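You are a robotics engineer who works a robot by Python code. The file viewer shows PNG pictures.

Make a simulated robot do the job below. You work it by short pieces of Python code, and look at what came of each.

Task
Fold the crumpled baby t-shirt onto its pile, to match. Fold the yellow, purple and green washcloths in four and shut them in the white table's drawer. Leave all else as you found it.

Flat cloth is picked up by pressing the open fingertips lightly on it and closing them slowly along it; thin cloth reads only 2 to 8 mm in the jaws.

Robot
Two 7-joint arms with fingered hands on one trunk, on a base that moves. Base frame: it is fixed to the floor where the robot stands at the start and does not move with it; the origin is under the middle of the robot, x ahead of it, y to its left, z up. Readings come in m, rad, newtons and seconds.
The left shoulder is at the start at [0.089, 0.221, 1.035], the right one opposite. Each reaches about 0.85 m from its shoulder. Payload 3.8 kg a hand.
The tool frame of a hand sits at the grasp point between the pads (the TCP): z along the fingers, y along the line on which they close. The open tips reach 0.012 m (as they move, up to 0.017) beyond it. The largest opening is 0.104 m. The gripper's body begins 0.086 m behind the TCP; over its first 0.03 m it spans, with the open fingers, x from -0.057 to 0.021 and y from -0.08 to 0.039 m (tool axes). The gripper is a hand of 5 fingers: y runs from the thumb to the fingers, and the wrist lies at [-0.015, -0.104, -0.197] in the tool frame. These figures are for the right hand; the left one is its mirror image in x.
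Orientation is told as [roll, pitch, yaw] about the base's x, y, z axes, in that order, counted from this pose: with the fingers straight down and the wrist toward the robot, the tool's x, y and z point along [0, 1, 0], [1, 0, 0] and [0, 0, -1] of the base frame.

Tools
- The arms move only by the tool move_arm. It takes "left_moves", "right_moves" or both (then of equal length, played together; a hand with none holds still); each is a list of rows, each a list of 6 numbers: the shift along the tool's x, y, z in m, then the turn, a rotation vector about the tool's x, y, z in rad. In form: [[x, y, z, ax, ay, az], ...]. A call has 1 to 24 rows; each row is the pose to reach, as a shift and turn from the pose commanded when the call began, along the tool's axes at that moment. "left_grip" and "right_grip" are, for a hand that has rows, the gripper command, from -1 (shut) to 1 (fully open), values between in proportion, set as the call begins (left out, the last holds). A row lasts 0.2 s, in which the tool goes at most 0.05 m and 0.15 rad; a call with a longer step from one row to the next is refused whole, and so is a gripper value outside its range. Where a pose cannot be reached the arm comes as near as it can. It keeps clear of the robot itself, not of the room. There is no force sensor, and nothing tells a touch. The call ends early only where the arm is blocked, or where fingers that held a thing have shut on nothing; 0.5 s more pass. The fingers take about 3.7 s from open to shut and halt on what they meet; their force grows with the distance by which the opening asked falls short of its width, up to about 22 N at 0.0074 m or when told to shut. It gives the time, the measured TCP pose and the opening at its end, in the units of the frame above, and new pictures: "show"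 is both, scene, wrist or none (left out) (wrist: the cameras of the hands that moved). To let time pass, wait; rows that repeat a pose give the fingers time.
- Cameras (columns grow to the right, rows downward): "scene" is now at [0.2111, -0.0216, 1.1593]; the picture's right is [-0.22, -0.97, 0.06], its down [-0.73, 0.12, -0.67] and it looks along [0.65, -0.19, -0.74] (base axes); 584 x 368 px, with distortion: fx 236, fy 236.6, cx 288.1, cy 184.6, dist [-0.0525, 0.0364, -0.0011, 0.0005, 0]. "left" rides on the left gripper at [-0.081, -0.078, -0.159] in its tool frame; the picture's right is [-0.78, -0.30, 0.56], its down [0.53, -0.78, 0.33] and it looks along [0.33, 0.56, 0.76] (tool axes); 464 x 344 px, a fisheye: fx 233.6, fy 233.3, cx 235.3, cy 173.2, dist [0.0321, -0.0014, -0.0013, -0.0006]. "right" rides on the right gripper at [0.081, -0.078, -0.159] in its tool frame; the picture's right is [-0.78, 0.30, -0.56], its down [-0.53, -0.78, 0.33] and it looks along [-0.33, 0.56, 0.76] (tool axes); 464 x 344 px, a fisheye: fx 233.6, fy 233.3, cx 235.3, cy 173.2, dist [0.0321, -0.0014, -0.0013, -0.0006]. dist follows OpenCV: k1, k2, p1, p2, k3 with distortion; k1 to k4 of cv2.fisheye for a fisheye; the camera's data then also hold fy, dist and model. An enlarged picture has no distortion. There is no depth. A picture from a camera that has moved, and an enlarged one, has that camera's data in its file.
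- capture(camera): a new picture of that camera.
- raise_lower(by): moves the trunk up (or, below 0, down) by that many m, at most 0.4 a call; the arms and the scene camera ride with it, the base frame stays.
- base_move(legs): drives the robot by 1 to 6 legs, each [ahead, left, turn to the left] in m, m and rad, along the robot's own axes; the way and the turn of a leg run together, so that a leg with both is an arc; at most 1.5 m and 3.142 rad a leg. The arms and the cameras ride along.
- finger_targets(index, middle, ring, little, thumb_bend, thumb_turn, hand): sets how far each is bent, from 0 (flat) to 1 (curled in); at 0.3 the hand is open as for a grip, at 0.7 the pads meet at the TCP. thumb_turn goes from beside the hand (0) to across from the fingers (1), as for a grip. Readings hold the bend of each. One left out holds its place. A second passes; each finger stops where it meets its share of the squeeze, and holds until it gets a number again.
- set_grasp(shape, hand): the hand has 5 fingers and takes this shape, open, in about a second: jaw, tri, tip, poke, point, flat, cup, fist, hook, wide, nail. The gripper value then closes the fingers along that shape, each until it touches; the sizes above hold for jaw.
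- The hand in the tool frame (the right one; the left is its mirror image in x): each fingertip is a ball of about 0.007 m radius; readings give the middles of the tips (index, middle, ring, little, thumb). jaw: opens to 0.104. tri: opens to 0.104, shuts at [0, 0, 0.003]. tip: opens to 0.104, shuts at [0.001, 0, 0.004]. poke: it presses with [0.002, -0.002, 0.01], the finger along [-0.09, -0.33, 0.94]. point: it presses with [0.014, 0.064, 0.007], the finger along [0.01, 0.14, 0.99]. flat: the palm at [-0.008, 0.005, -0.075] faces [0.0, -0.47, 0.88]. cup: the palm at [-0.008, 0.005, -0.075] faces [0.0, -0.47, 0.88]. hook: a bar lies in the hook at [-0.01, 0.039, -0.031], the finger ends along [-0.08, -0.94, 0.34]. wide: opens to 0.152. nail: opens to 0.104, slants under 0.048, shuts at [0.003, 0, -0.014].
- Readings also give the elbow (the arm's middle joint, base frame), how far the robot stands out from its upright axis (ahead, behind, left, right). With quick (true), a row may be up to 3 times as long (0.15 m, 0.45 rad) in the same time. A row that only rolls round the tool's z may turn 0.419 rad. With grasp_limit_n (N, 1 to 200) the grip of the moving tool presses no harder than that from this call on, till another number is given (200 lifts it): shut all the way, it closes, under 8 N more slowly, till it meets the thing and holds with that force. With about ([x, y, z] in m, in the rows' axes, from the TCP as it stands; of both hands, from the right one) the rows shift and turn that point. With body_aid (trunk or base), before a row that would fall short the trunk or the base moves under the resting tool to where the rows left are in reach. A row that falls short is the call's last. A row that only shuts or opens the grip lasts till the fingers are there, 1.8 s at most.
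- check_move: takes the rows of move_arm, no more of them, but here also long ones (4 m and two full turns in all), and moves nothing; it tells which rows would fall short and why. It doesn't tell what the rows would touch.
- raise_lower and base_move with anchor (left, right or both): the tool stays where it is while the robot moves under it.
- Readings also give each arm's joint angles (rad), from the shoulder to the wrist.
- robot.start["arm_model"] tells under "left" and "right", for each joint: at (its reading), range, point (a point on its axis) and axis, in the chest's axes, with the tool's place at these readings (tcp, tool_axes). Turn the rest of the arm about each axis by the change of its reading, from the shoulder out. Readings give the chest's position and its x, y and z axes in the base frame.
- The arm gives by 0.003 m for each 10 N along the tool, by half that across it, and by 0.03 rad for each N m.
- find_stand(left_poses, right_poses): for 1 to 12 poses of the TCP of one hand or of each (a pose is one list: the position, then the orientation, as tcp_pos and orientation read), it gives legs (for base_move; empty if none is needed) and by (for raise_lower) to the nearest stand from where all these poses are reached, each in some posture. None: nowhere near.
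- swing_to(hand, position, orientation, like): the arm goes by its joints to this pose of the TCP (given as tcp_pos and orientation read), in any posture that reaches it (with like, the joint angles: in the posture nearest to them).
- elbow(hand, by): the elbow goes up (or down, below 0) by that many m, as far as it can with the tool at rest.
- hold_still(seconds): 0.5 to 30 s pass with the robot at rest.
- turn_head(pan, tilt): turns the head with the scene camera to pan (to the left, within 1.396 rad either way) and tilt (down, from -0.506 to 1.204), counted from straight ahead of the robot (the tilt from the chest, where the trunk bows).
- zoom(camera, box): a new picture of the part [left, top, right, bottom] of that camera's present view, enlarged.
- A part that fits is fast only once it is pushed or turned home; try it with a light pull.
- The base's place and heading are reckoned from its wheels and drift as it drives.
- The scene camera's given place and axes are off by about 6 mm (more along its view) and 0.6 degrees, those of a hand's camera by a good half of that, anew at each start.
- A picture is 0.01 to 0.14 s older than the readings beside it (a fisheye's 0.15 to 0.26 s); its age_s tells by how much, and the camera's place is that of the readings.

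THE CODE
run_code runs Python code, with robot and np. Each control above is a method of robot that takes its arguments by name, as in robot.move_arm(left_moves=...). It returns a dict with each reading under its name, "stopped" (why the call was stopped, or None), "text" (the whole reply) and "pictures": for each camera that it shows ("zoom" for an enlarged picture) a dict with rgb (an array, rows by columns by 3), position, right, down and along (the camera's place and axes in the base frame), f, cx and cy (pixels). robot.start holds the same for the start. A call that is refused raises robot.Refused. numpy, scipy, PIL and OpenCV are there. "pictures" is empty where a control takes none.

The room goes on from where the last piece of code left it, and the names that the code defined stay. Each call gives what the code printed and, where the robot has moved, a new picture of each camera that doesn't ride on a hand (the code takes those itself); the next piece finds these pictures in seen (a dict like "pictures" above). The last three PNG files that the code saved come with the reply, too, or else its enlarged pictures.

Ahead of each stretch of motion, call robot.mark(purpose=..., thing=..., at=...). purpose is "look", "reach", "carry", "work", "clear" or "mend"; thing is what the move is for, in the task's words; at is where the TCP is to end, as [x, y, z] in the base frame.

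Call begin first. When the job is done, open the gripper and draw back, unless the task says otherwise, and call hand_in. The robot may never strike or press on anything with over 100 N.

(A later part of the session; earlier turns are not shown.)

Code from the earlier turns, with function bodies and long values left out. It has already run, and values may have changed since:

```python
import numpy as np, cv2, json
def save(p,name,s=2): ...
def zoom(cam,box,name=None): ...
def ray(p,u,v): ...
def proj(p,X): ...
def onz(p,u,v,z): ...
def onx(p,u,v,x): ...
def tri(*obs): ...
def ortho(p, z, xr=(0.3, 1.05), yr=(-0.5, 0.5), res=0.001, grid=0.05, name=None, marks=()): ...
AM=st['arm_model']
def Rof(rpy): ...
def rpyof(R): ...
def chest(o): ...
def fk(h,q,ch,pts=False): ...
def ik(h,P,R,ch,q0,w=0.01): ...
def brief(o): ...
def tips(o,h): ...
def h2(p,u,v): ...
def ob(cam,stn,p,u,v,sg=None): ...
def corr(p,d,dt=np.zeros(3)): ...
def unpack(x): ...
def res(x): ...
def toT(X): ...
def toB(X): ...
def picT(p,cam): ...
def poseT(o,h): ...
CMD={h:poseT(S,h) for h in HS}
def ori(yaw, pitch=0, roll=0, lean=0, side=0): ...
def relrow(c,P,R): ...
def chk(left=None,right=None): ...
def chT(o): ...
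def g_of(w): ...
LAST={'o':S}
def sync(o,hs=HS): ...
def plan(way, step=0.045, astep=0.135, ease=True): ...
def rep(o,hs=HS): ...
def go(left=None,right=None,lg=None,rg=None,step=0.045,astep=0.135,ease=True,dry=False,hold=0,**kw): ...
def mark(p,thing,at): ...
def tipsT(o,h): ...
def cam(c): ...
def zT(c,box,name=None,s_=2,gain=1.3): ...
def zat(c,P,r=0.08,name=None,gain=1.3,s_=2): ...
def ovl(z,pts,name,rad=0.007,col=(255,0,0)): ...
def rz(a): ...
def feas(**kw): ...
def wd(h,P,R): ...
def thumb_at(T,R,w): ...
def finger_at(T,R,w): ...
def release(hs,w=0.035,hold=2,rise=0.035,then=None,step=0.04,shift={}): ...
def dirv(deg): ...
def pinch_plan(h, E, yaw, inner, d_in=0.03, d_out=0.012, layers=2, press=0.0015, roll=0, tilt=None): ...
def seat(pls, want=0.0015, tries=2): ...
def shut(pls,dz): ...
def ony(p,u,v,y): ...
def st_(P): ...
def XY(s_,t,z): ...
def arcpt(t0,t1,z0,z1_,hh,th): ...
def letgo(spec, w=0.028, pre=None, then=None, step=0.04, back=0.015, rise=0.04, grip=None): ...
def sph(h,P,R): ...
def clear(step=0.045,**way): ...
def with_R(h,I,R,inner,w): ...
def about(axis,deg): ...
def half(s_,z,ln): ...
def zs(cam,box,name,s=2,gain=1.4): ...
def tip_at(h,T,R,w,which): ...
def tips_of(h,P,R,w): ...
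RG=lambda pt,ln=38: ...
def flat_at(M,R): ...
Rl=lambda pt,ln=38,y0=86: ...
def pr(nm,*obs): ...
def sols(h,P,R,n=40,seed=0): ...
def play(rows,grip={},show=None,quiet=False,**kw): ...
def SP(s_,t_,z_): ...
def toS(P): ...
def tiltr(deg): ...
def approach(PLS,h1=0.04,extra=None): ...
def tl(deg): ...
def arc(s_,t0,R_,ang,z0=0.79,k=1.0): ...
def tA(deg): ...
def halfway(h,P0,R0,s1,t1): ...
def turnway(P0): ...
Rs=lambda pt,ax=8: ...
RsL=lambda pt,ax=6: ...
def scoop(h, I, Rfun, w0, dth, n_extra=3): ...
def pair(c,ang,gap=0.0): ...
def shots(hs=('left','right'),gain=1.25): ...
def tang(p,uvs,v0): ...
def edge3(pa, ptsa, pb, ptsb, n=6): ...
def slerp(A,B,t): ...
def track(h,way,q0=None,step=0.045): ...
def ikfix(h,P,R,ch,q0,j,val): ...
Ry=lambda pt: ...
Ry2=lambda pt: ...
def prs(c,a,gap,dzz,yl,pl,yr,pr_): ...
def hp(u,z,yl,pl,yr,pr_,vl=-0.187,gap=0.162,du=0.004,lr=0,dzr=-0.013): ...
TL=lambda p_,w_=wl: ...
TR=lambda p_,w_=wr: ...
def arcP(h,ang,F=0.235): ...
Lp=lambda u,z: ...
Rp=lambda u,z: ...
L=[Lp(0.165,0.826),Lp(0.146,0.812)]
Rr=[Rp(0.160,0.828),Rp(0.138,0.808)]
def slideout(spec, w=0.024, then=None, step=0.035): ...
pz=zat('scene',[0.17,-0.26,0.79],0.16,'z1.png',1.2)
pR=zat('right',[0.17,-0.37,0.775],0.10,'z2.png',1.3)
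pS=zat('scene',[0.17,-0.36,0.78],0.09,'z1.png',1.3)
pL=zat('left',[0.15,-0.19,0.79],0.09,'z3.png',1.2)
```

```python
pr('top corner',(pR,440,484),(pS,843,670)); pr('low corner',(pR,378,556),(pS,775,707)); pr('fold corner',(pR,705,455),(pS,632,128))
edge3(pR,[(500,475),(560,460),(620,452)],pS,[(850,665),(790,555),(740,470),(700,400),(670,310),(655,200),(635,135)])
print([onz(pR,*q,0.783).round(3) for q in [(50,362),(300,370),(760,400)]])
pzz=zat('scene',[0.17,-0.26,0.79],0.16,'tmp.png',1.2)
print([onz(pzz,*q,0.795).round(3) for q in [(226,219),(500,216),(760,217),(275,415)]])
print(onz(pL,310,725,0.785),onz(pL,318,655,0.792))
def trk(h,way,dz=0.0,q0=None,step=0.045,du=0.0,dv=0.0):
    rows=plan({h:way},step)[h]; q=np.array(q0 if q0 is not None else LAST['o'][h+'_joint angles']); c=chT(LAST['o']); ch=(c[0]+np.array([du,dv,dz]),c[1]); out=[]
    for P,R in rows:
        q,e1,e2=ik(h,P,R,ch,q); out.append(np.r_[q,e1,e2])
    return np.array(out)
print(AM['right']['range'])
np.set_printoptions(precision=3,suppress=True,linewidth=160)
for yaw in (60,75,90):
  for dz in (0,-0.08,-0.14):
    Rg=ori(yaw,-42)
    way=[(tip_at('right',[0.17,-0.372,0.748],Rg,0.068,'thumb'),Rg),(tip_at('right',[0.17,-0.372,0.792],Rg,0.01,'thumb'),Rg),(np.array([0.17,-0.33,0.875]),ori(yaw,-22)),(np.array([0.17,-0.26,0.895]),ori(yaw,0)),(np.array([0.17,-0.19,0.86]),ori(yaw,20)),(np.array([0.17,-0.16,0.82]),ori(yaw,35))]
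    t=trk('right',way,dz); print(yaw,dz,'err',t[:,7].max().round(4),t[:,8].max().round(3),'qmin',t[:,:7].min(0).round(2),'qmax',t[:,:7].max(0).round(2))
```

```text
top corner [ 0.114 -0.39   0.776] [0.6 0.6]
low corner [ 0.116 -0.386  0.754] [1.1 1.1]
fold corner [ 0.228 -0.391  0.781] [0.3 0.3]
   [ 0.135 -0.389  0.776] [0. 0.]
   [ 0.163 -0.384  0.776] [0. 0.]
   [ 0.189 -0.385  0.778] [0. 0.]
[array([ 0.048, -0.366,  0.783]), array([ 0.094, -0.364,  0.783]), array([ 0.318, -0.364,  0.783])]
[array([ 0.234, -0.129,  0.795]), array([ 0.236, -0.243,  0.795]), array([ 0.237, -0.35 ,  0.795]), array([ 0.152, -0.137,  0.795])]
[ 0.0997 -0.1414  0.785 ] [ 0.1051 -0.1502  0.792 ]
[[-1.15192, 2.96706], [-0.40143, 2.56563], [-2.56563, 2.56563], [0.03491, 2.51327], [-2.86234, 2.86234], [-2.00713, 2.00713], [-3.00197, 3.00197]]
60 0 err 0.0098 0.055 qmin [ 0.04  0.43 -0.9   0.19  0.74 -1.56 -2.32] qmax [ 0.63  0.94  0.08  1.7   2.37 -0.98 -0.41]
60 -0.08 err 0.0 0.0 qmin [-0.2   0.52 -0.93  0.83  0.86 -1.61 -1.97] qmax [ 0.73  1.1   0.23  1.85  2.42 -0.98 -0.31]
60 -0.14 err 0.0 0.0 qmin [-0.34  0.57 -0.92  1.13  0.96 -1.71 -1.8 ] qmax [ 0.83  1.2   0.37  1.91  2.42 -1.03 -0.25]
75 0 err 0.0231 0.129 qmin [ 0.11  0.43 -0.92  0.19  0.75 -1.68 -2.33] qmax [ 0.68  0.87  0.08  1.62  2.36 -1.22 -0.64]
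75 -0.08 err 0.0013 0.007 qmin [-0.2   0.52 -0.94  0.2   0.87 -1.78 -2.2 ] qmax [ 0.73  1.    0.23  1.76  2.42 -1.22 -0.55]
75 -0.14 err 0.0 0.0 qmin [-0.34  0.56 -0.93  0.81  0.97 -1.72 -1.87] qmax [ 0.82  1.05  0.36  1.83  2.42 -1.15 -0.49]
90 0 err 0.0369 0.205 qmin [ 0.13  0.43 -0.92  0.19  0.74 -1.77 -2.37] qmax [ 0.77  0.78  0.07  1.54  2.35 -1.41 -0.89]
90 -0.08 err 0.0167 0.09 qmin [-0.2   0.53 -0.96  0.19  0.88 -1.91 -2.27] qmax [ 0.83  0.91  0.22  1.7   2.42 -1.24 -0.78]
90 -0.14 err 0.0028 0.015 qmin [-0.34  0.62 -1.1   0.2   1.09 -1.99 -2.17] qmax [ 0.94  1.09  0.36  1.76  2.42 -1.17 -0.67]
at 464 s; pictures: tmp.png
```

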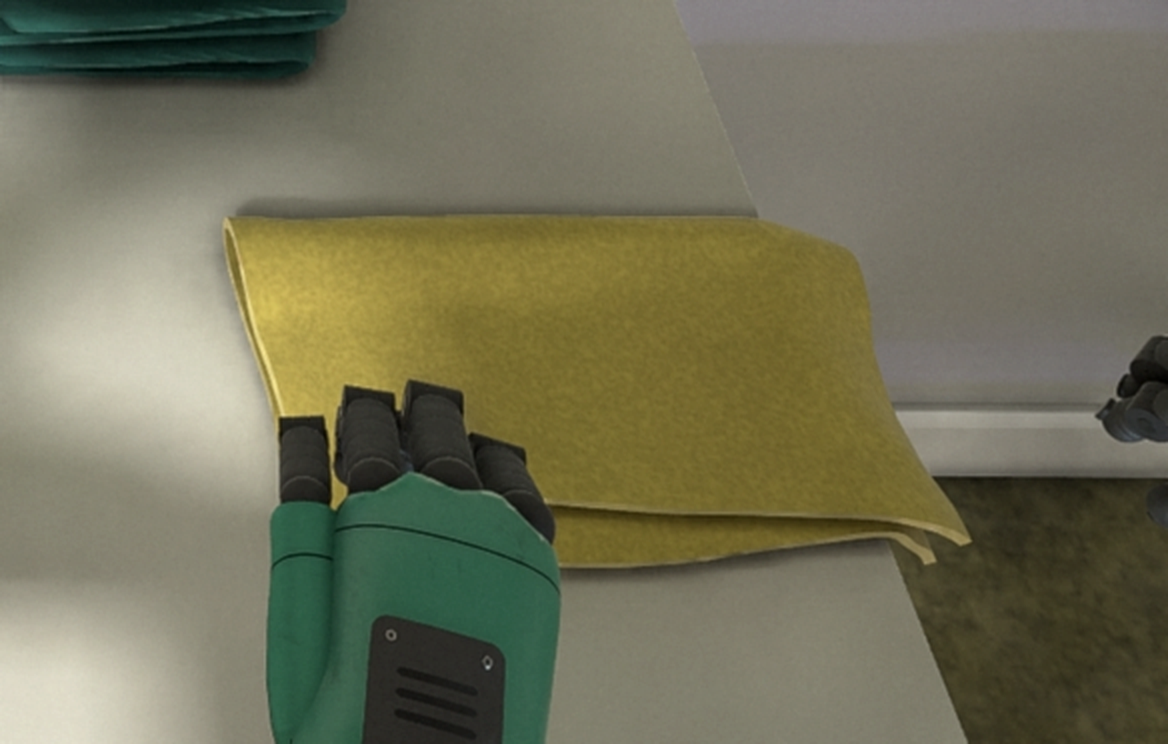

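```python
Rg=ori(80,-42); wg=0.064
way=[(tip_at('right',[0.165,-0.41,0.745],Rg,wg,'thumb'),Rg),(tip_at('right',[0.168,-0.375,0.748],Rg,wg,'thumb'),Rg),(tip_at('right',[0.17,-0.372,0.792],Rg,0.01,'thumb'),Rg),(np.array([0.17,-0.33,0.875]),ori(80,-22)),(np.array([0.17,-0.26,0.895]),ori(80,0)),(np.array([0.17,-0.19,0.86]),ori(80,20)),(np.array([0.17,-0.16,0.82]),ori(80,35))]
for dz in (-0.14,-0.17):
    t=trk('right',way,dz); print(dz,'err',t[:,7].max().round(4),t[:,8].max().round(3),'qmin',t[:,:7].min(0).round(2),'qmax',t[:,:7].max(0).round(2))
    t=trk('left',[(np.array([0.135,-0.16,0.83]),ori(-15,-5)),(np.array([0.135,-0.16,0.80]),ori(-15,-5)),(np.array([0.08,0.03,0.88]),ori(-20,-30))],dz); print(dz,'errL',t[:,7].max().round(4),t[:,8].max().round(3),'qmin',t[:,:7].min(0).round(2),'qmax',t[:,:7].max(0).round(2))
mark('reach','yellow washcloth',[0.17,-0.36,0.80])
o=robot.raise_lower(by=-0.15,anchor='both'); LAST['o']=o; rep(o); brief(o); sync(o); print(toT(o['left_elbow']),toT(o['right_elbow']))
```

```text
-0.14 err 0.0003 0.002 qmin [-0.3   0.56 -0.92  0.22  0.96 -1.9  -2.15] qmax [ 0.81  1.    0.35  1.8   2.43 -1.22 -0.57]
-0.14 errL 0.0016 0.002 qmin [ 0.37 -0.01 -1.46  1.68 -0.63 -1.49  0.97] qmax [ 0.61  0.89 -1.18  2.49 -0.05 -1.16  1.25]
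-0.17 err 0.0 0.0 qmin [-0.35  0.57 -0.92  0.62  1.01 -1.83 -1.93] qmax [ 0.86  1.02  0.42  1.82  2.42 -1.2  -0.54]
-0.17 errL 0.0195 0.024 qmin [ 0.37 -0.03 -1.43  1.74 -0.59 -1.57  0.92] qmax [ 0.62  0.81 -1.13  2.49 -0.04 -1.21  1.19]
  left T [ 0.078 -0.165  0.861] rpy [  0.4 -36.2 -15.1] err mm [ 0.9 -0.9  1.7] deg 0.4 open 0.0234
  right T [ 0.127 -0.442  0.825] rpy [ -0.3 -47.9  40.4] err mm [ 0.4 -1.7  2.4] deg 0.3 open 0.0239
t 466.6 stopped None
  left [0.6059, -0.1745, 0.8608] [0.007, -0.632, -0.002] open 0.0234 q [0.548, 0.101, -1.525, 1.997, -0.803, -1.513, 1.218]
  right [0.724, -0.4287, 0.8253] [-0.006, -0.836, 0.967] open 0.0239 q [-0.503, 0.822, 0.51, 1.503, 2.599, -1.101, -1.838]
  base [0.2353, -0.1055, 0.261] chest [0.2436, -0.1016, 1.1565] [0.9573, 0.255, -0.1362] trunk [-0.227, 0.229]
[-0.094  0.22   0.883] [-0.305 -0.446  0.985]
at 467 s; pictures: scene
```

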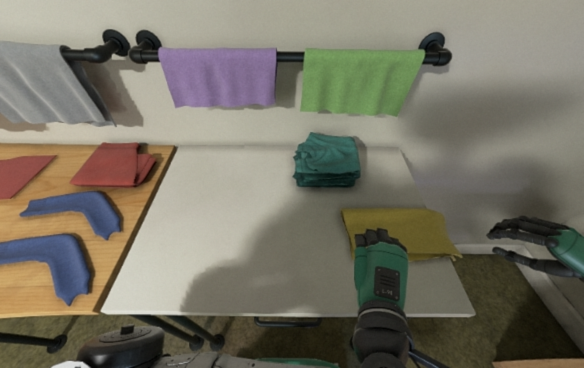

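```python
TRg=lambda p,w=wg:(tip_at('right',p,Rg,w,'thumb'),Rg)
Rs=ori(-15,-6)
L=[(np.array([0.11,-0.16,0.845]),ori(-15,-20)),(np.array([0.135,-0.158,0.822]),Rs)]
Rr=[TRg([0.158,-0.425,0.752]),TRg([0.168,-0.385,0.742])]
print(feas(left=L,right=Rr)); clear(left=L,right=Rr); print(trk('left',L)[-1],trk('right',Rr)[-1])
mark('reach','yellow washcloth',Rr[-1][0])
o=go(left=L,right=Rr,rg=wg,step=0.025,astep=0.1)
print(tipsT(o,'right').round(3)); print(tipsT(o,'left').round(3))
pR=zat('right',[0.17,-0.37,0.77],0.09,'z2.png',1.3)
pS=zat('scene',[0.17,-0.30,0.78],0.14,'z1.png',1.3)
```

```text
True
hands 0.164 8 [1, 1] rail/cloths (0.207, 8, 10) table (-0.027, 8, 15) rows 9
[ 0.605 -0.023 -1.159  1.816 -0.175 -1.566  0.919  0.     0.   ] [ 0.445  0.819 -0.221  0.876  2.223 -1.705 -1.919  0.     0.   ]
t 469.3 rows 11 q2 [[0.585, -0.028], [0.431, 0.813]]
  left T [ 0.134 -0.158  0.821] rpy [ -0.4  -5.8 -15. ] err mm [-0.5  0.5 -1.1] deg 0.5 open 0.0234
  right T [ 0.172 -0.358  0.771] rpy [  0.  -42.1  79.9] err mm [-0.7  0.1 -0.1] deg 0.1 open 0.0651
[[ 0.172 -0.325  0.794]
 [ 0.189 -0.329  0.794]
 [ 0.204 -0.334  0.797]
 [ 0.219 -0.344  0.807]
 [ 0.167 -0.385  0.741]]
[[ 0.151 -0.169  0.819]
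 [ 0.157 -0.152  0.819]
 [ 0.16  -0.136  0.822]
 [ 0.166 -0.122  0.835]
 [ 0.116 -0.152  0.816]]
at 469 s; pictures: scene, z2.png, z1.png
```

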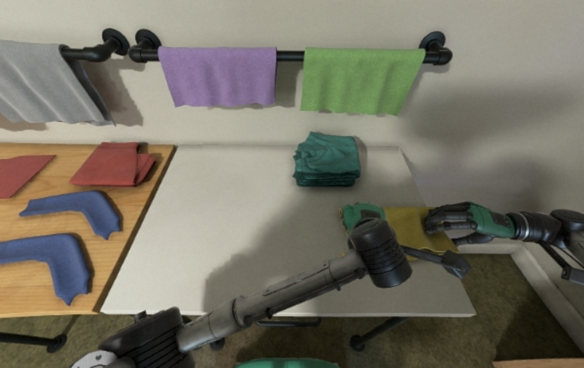

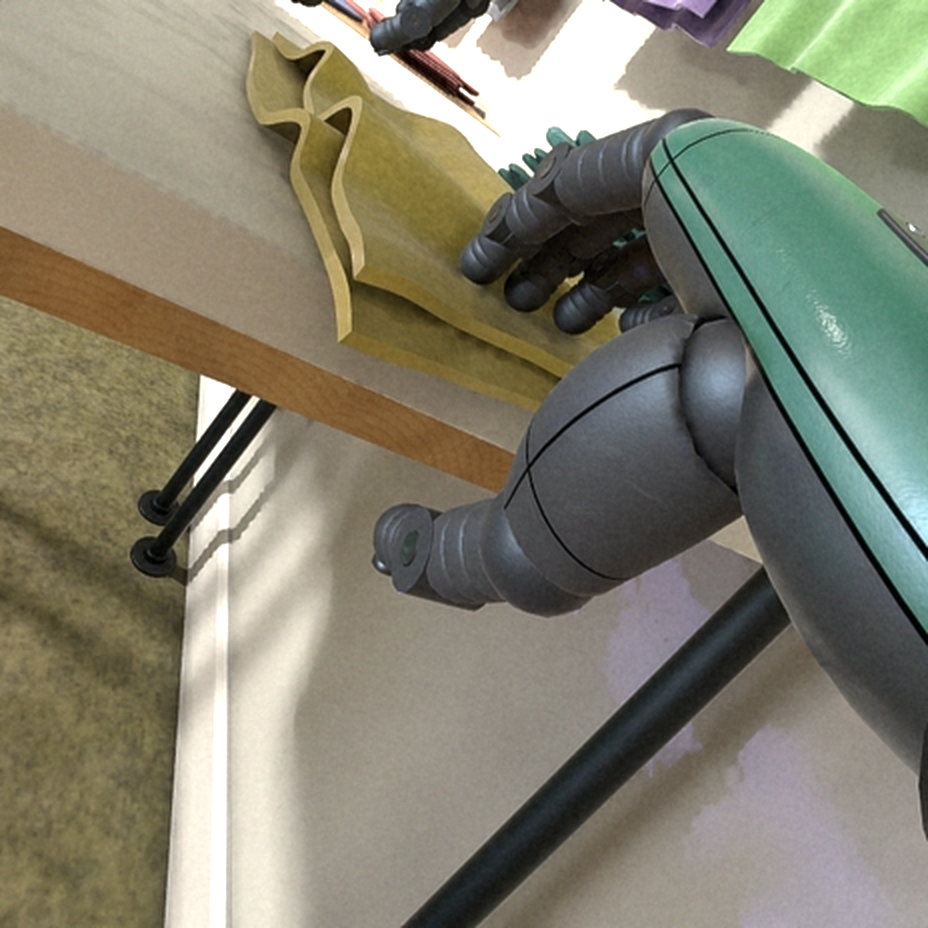

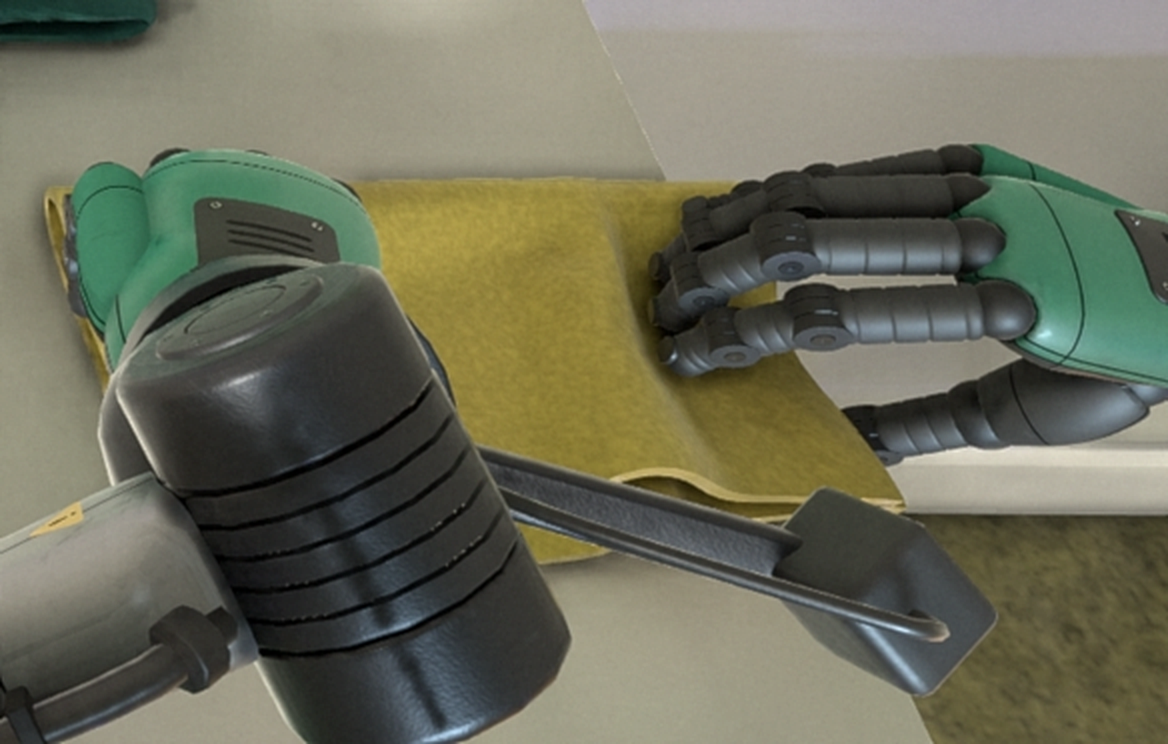

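```python
o=LAST['o']; rep(o); print(tipsT(o,'right').round(3))
pR=zat('right',[0.16,-0.35,0.78],0.075,'z2.png',1.3)
pS=zat('scene',[0.17,-0.35,0.78],0.08,'z1.png',1.3)
shots(('left',))
```

```text
left T [ 0.134 -0.158  0.821] rpy [ -0.4  -5.8 -15. ] err mm [-0.5  0.5 -1.1] deg 0.5 open 0.0234
  right T [ 0.172 -0.358  0.771] rpy [  0.  -42.1  79.9] err mm [-0.7  0.1 -0.1] deg 0.1 open 0.0651
[[ 0.172 -0.325  0.794]
 [ 0.189 -0.329  0.794]
 [ 0.204 -0.334  0.797]
 [ 0.219 -0.344  0.807]
 [ 0.167 -0.385  0.741]]
at 469 s; pictures: z2.png, z1.png, left.png
```

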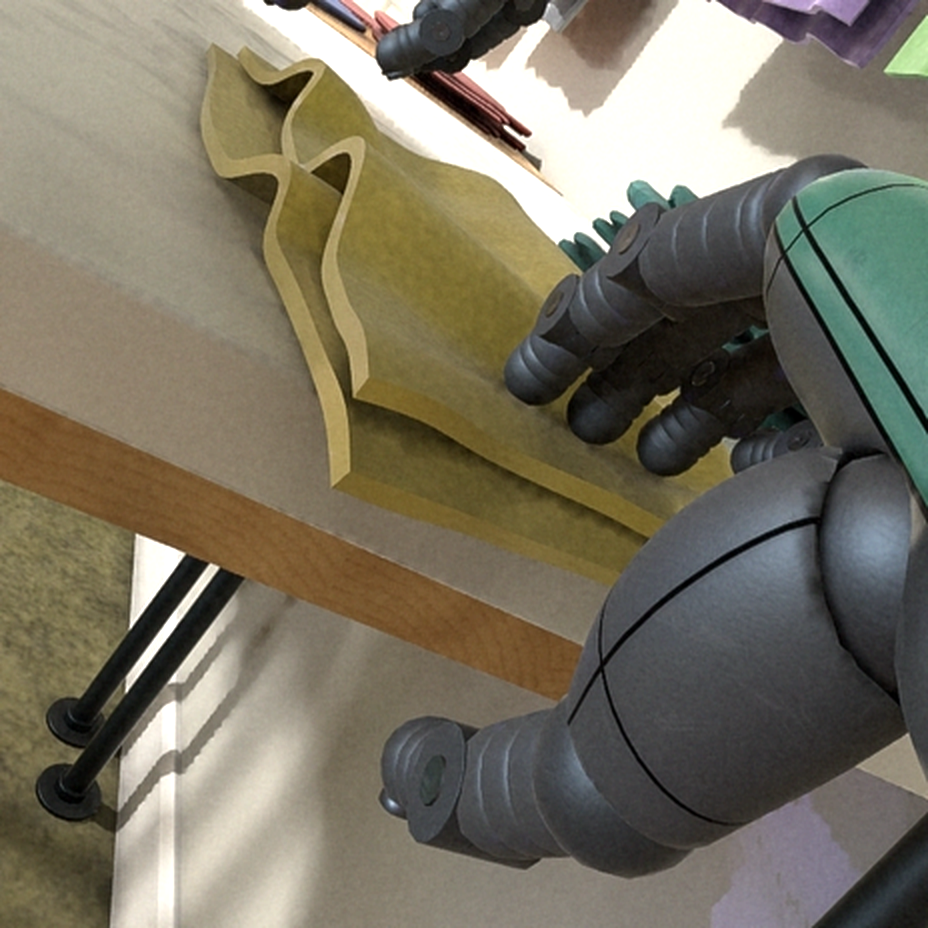

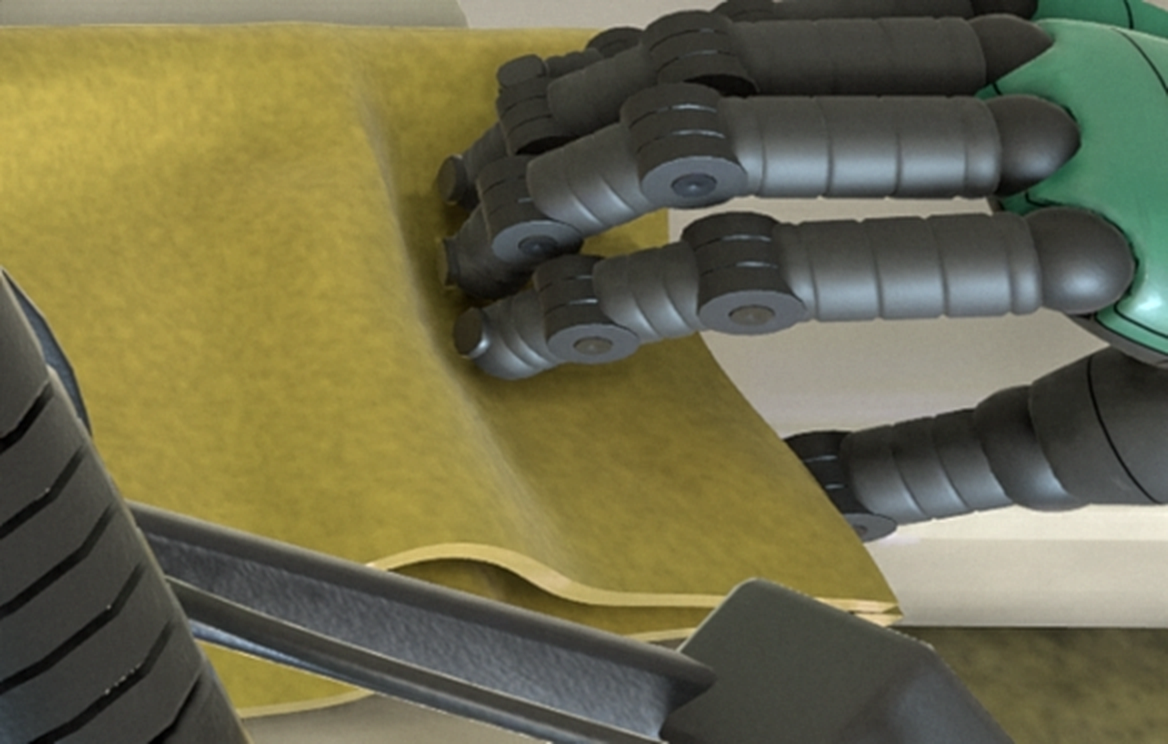

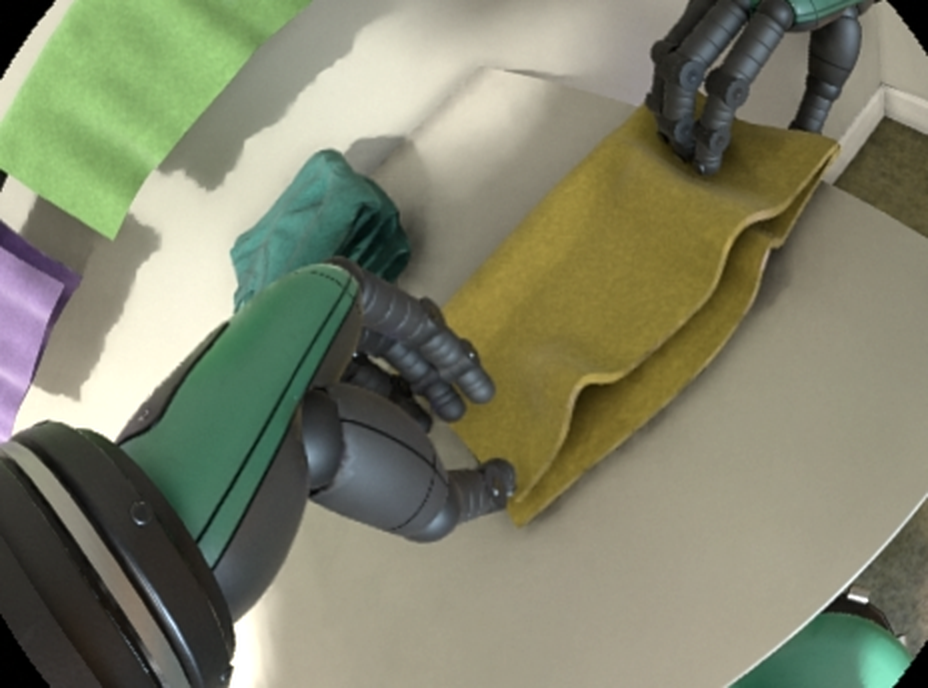

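```python
pr('top corner',(pR,360,396),(pS,897,606)); pr('low corner',(pR,340,487),(pS,897,620))
edge3(pR,[(420,410),(500,452),(580,487),(650,522)],pS,[(900,610),(850,530),(785,440),(700,335),(668,240),(668,210),(640,120),(600,30)])
print([onz(pS,*q,0.783).round(3) for q in [(462,2),(468,26),(925,628)]])
print([ony(pR,*q,-0.36).round(3) for q in [(0,390),(300,516),(580,645),(400,502),(500,542),(610,583)]])
```

```text
top corner [ 0.122 -0.379  0.788] [0.4 0.4]
low corner [ 0.124 -0.386  0.778] [0.6 0.6]
   [ 0.132 -0.376  0.79 ] [0.1 0.1]
   [ 0.149 -0.374  0.789] [0.1 0.1]
   [ 0.169 -0.369  0.789] [0. 0.]
   [ 0.186 -0.369  0.789] [0. 0.]
[array([ 0.254, -0.356,  0.783]), array([ 0.248, -0.355,  0.783]), array([ 0.12 , -0.386,  0.783])]
[array([ 0.085, -0.36 ,  0.756]), array([ 0.135, -0.36 ,  0.758]), array([ 0.201, -0.36 ,  0.757]), array([ 0.148, -0.36 ,  0.768]), array([ 0.17 , -0.36 ,  0.769]), array([ 0.196, -0.36 ,  0.772])]
at 469 s; pictures: none, as the robot has not moved
```

```python
ws=[0.065-0.0056*i for i in range(1,13)]
kw_=[0.0,0.006,0.012,0.025,0.045,0.065]; kv=[-0.375,-0.375,-0.376,-0.376,-0.377,-0.385]; kz=[0.797,0.792,0.781,0.7672,0.7535,0.741]
rows=[(tip_at('right',[0.168,np.interp(w,kw_,kv),np.interp(w,kw_,kz)],Rg,max(w,0.006),'thumb'),Rg) for w in ws]
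rows+= [rows[-1]]
for (P,R),w in zip(rows,ws): print(round(w,3),tips_of('right',P,R,max(w,0.006))[[0,2]].ravel().round(3))
mark('reach','yellow washcloth',rows[-1][0])
o=play({'right':rows},{'right':0.0})
T_=tipsT(o,'right'); print(T_.round(3),np.linalg.norm(T_[0]-T_[4]),np.linalg.norm(T_[1]-T_[4]))
pR=zat('right',[0.16,-0.36,0.79],0.075,'z2.png',1.3)
pS=zat('scene',[0.17,-0.35,0.78],0.08,'z1.png',1.3)
shots(('left',))
```

```text
0.059 [ 0.172 -0.327  0.794  0.168 -0.383  0.744]
0.054 [ 0.171 -0.328  0.793  0.168 -0.381  0.748]
0.048 [ 0.17  -0.33   0.793  0.168 -0.378  0.752]
0.043 [ 0.17  -0.333  0.793  0.168 -0.377  0.755]
0.037 [ 0.169 -0.337  0.793  0.168 -0.377  0.759]
0.031 [ 0.168 -0.341  0.793  0.168 -0.376  0.763]
0.026 [ 0.167 -0.344  0.793  0.168 -0.376  0.767]
0.02 [ 0.167 -0.349  0.795  0.168 -0.376  0.772]
0.015 [ 0.166 -0.353  0.797  0.168 -0.376  0.778]
0.009 [ 0.165 -0.356  0.802  0.168 -0.376  0.786]
0.003 [ 0.165 -0.358  0.807  0.168 -0.375  0.794]
-0.002 [ 0.165 -0.358  0.81   0.168 -0.375  0.797]
t 472.5 rows 13 q2 [[0.377, 0.874]]
  right T [ 0.169 -0.369  0.805] rpy [  0.1 -42.   79.9] err mm [ 0.1  0.2 -1.3] deg 0.1 open 0.0
[[ 0.164 -0.363  0.804]
 [ 0.182 -0.365  0.803]
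 [ 0.197 -0.374  0.805]
 [ 0.21  -0.384  0.816]
 [ 0.168 -0.378  0.791]] 0.020059162494979663 0.023143249555755953
at 473 s; pictures: scene, z2.png, z1.png, left.png
```

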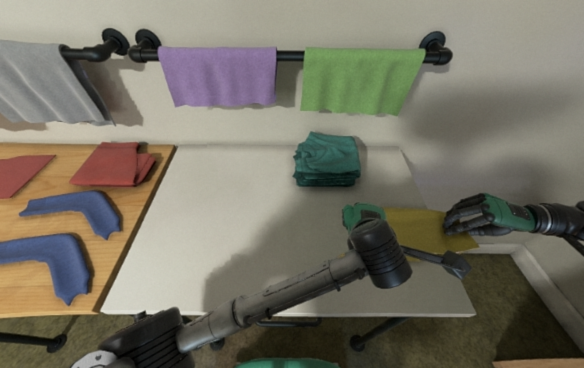

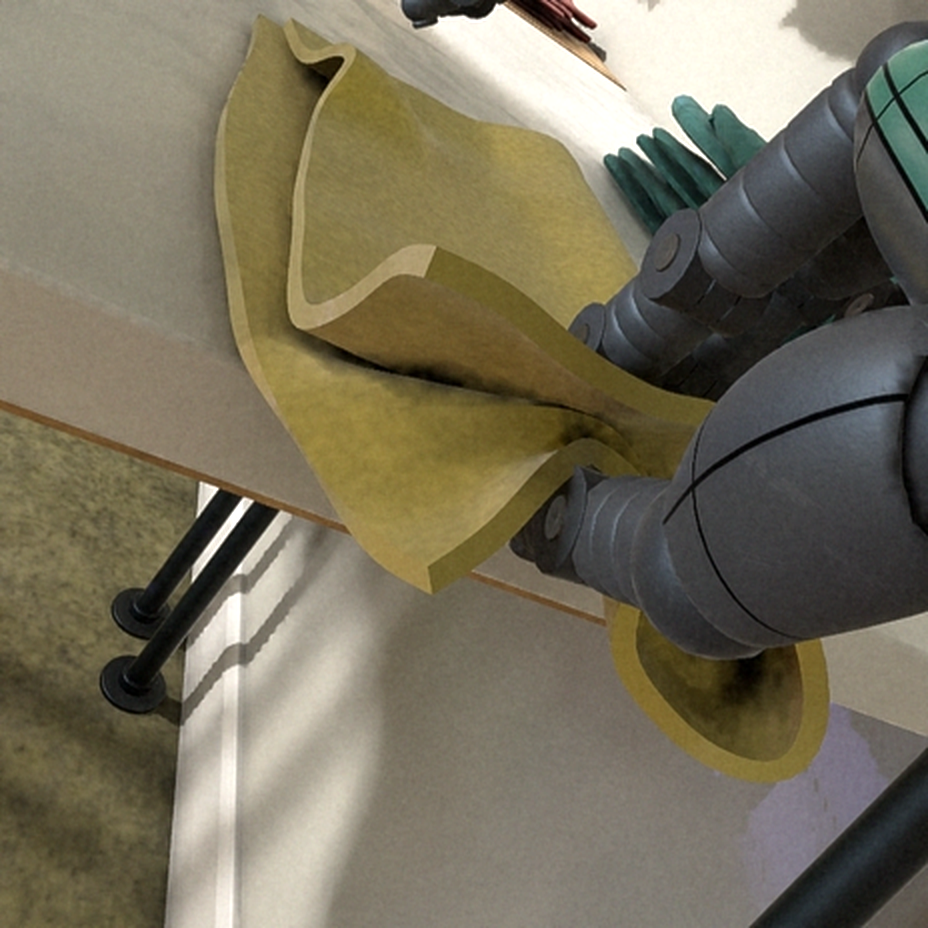

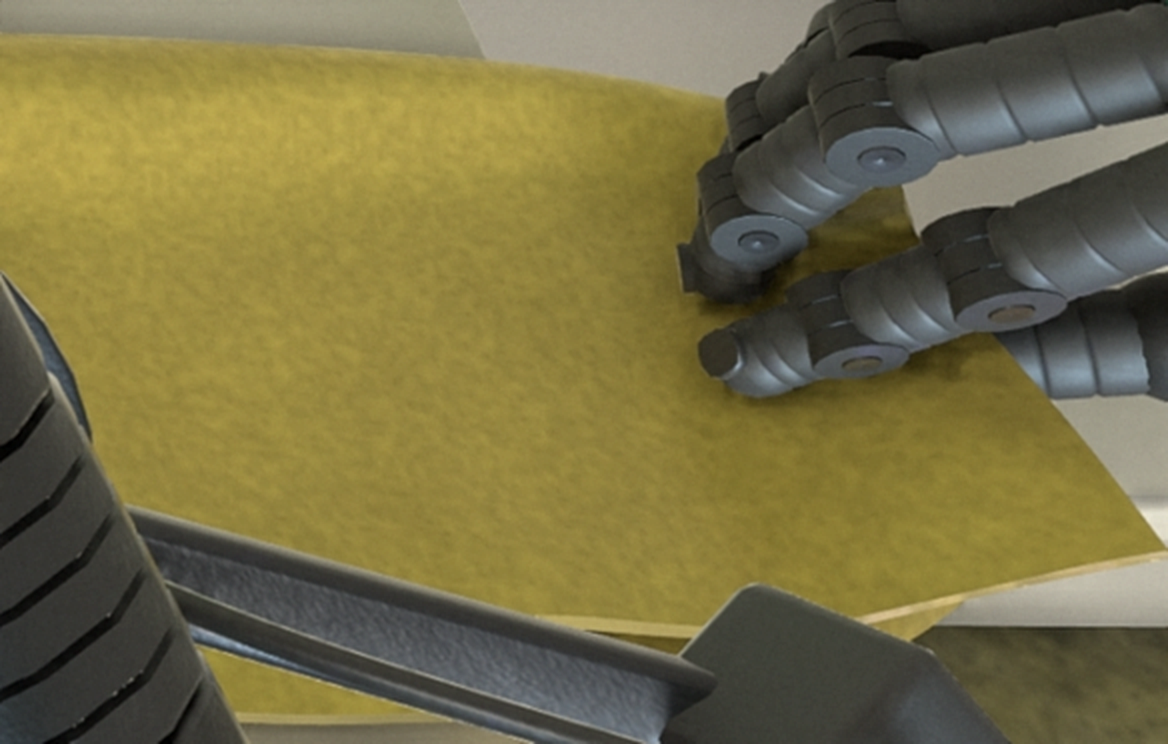

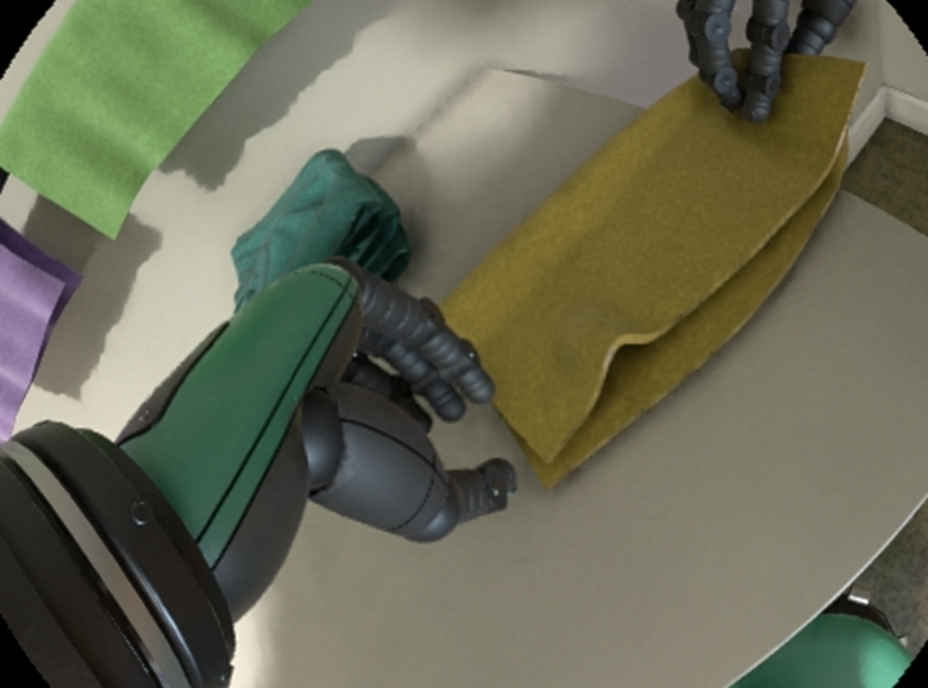

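```python
pL=zat('left',[0.14,-0.19,0.79],0.08,'z3.png',1.2)
print(o['right_bend'],o['left_bend'])
p=cam('left'); print(onz(p,553/2,487/2,0.785),onz(p,548/2,460/2,0.792),onz(p,620/2,345/2,0.81))
pS=zat('scene',[0.17,-0.22,0.78],0.13,'z1.png',1.3)
```

```text
[0.68, 0.7, 0.72, 0.72, 0.7, 1.0] [0.61, 0.61, 0.61, 0.61, 0.61, 1.0]
[ 0.108 -0.161  0.785] [ 0.116 -0.168  0.792] [ 0.121 -0.223  0.81 ]
at 473 s; pictures: z3.png, z1.png
```

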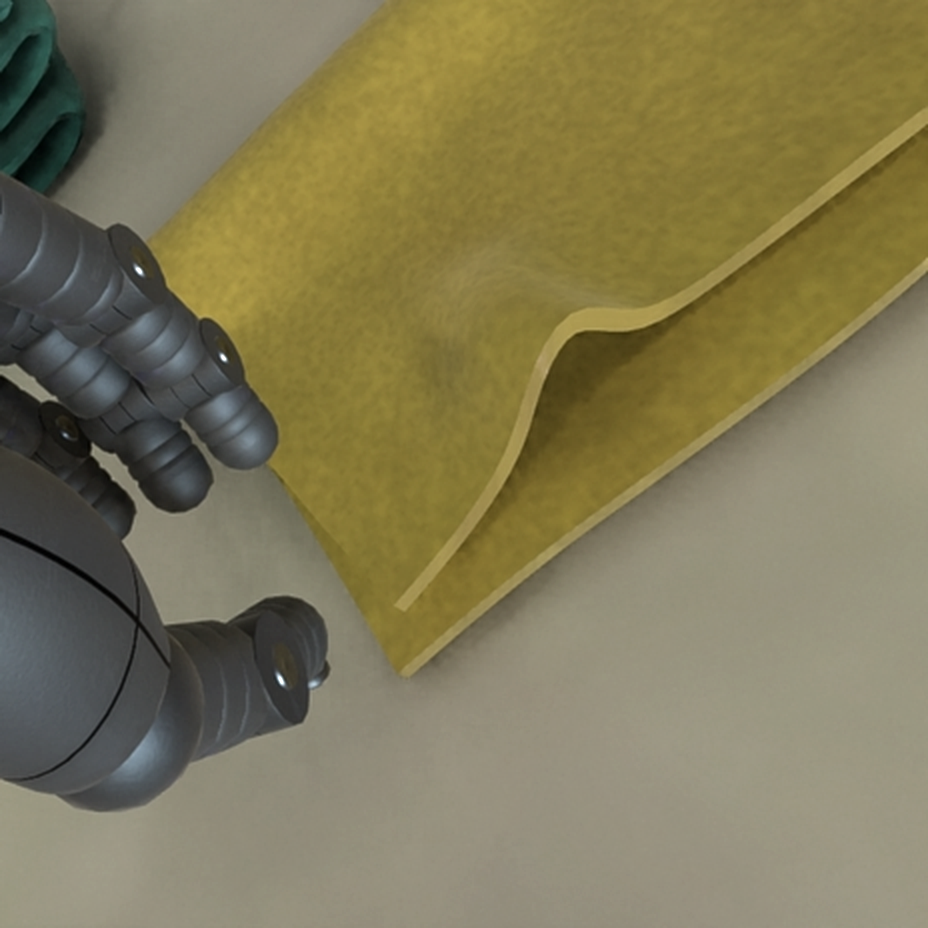

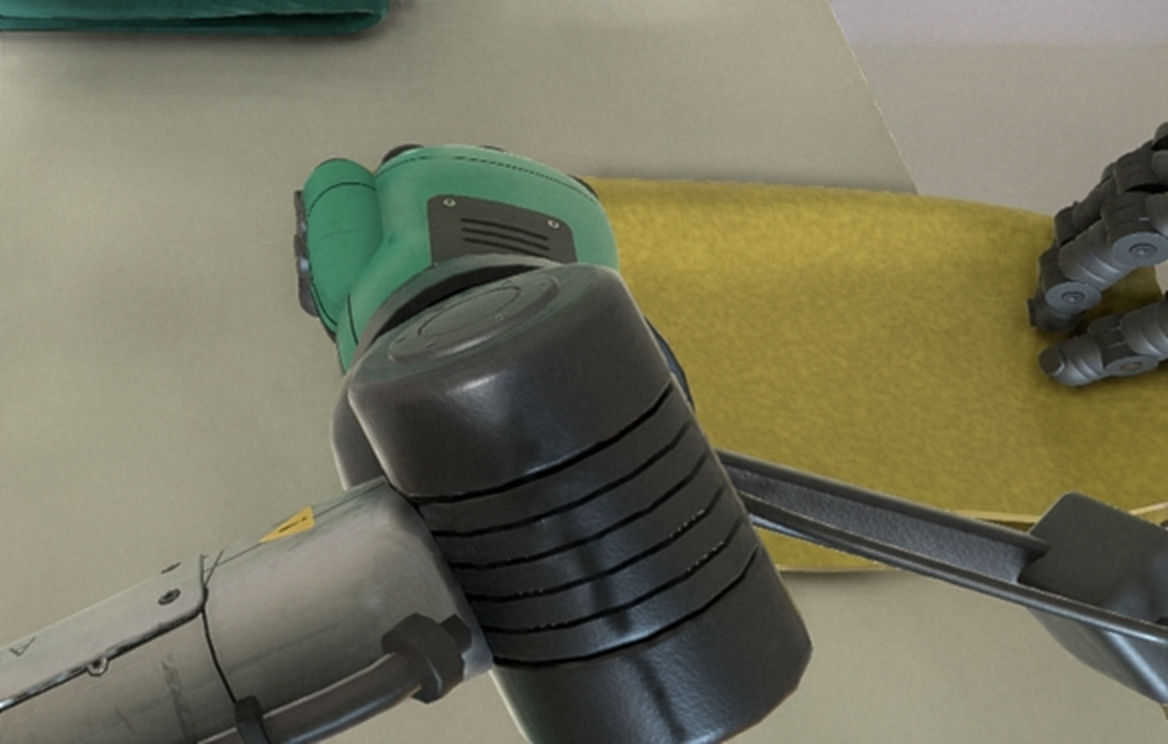

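```python
Rs=ori(-10,-4); wl_=0.0234
TLs=lambda p:(tip_at('left',p,Rs,wl_,'thumb'),Rs)
L=[TLs([0.128,-0.19,0.822]),TLs([0.132,-0.215,0.816]),TLs([0.132,-0.214,0.802]),TLs([0.132,-0.204,0.7965]),TLs([0.131,-0.19,0.7955]),TLs([0.130,-0.178,0.7965]),TLs([0.128,-0.168,0.806]),TLs([0.12,-0.14,0.83])]
print(feas(left=L)); clear(left=L)
mark('work','yellow washcloth',L[-1][0])
o=play({'left':L})
pL=zat('left',[0.14,-0.20,0.79],0.09,'z3.png',1.2)
L2=[(np.array([0.11,-0.06,0.86]),ori(-20,-15)),(np.array([0.10,0.03,0.87]),ori(-35,-30))]
R2=[(np.array([0.17,-0.35,0.85]),ori(80,-32)),(np.array([0.171,-0.295,0.889]),ori(80,-5))]
print(feas(left=L2,right=R2)); clear(left=L2,right=R2); print(trk('left',L2)[-1],trk('right',R2)[-1])
```

```text
True
hands 0.112 1 [1, 1] rail/cloths (0.197, 4, 10) table (0.008, 0, 15) rows 5
t 474.9 rows 8 q2 [[0.939, 0.08]]
  left T [ 0.138 -0.142  0.833] rpy [ -0.3  -3.8 -10.3] err mm [-0.2  1.  -1.4] deg 0.5 open 0.0237
['left hand would fall short: row 6, 7 (row 6: joint 4 at its end (1 is at the shoulder); short by 0.018 m and 0.087 rad; the last pose is in reach with the trunk moved by 0.05 m; with body_aid the robot looks for a place from which the rows are in reach)']
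False
hands 0.201 0 [1, 1] rail/cloths (0.172, 6, 10) table (0.021, 0, 15) rows 7
[ 0.832  1.107 -1.47   2.493 -0.34  -0.803  1.338  0.013  0.024] [ 0.398  1.173 -0.224  1.807  1.859 -1.367 -1.113  0.     0.   ]
at 475 s; pictures: scene, z3.png
```

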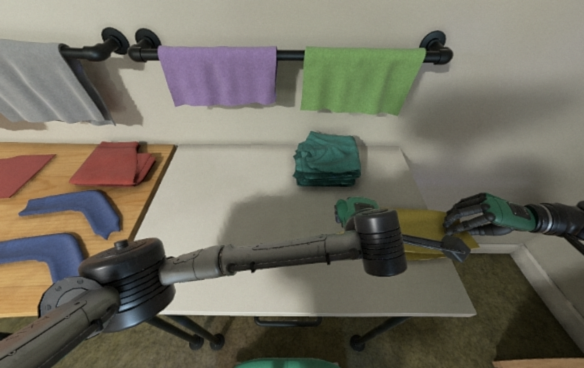

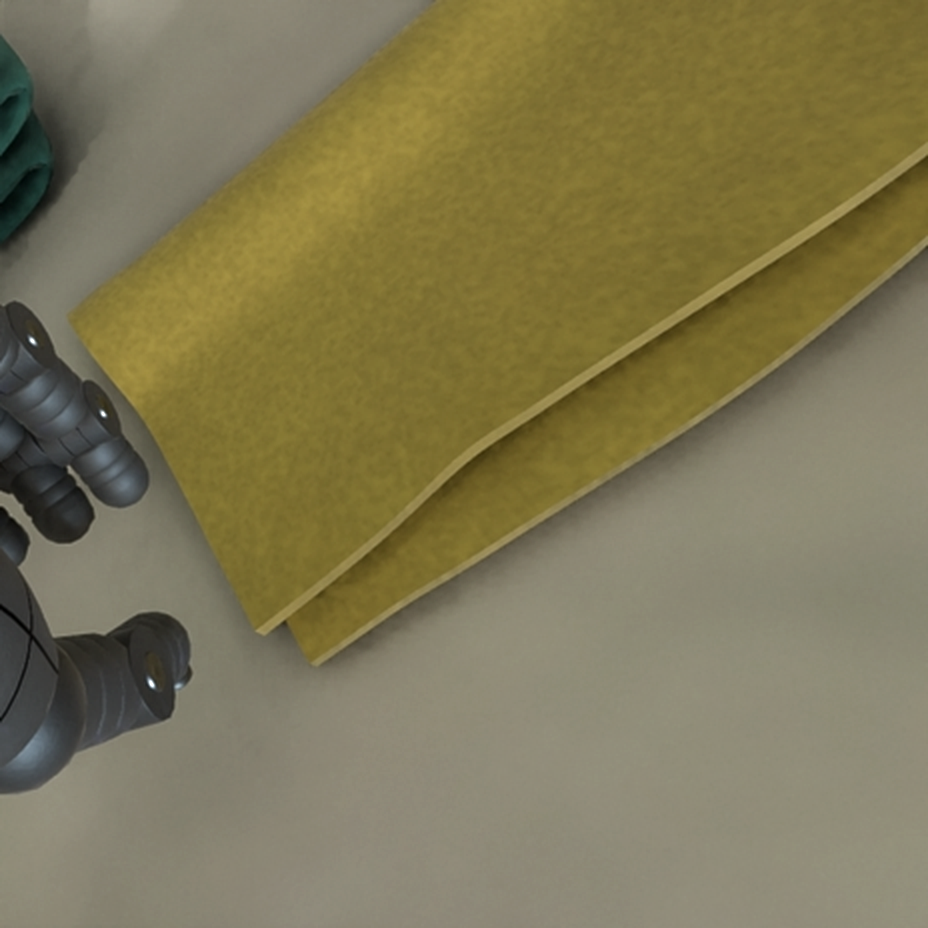

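```python
print([onz(pL,*q).round(3) for q in [(315,663,0.785),(260,630,0.791),(72,320,0.795)]])
L2=[(np.array([0.16,-0.05,0.855]),ori(-25,-8)),(np.array([0.19,0.06,0.86]),ori(-45,-15))]
ok=feas(left=L2,right=R2); clear(left=L2,right=R2); print(ok,trk('left',L2)[-1],wd('left',*L2[-1]))
if ok:
    mark('work','yellow washcloth',R2[-1][0])
    o=go(left=L2,right=R2,step=0.03,astep=0.09)
    shots(); pS=zat('scene',[0.17,-0.26,0.82],0.13,'z1.png',1.3)
```

```text
[array([ 0.111, -0.156,  0.785]), array([ 0.123, -0.15 ,  0.791]), array([ 0.24 , -0.153,  0.795])]
hands 0.201 0 [1, 1] rail/cloths (0.159, 6, 1) table (0.021, 0, 15) rows 7
True [ 0.991  1.048 -1.221  2.21   0.73  -0.702  0.512  0.     0.   ] 0.333
t 477.4 rows 10 q2 [[0.969, 1.044], [0.407, 1.201]]
  left T [0.19  0.06  0.857] rpy [ -0.3 -14.8 -45. ] err mm [ 0.2  0.3 -2.9] deg 0.4 open 0.0237
  right T [ 0.171 -0.296  0.888] rpy [-0.1 -5.3 80. ] err mm [-0.1 -0.6 -0.5] deg 0.3 open 0.0
at 477 s; pictures: scene, left.png, right.png, z1.png
```

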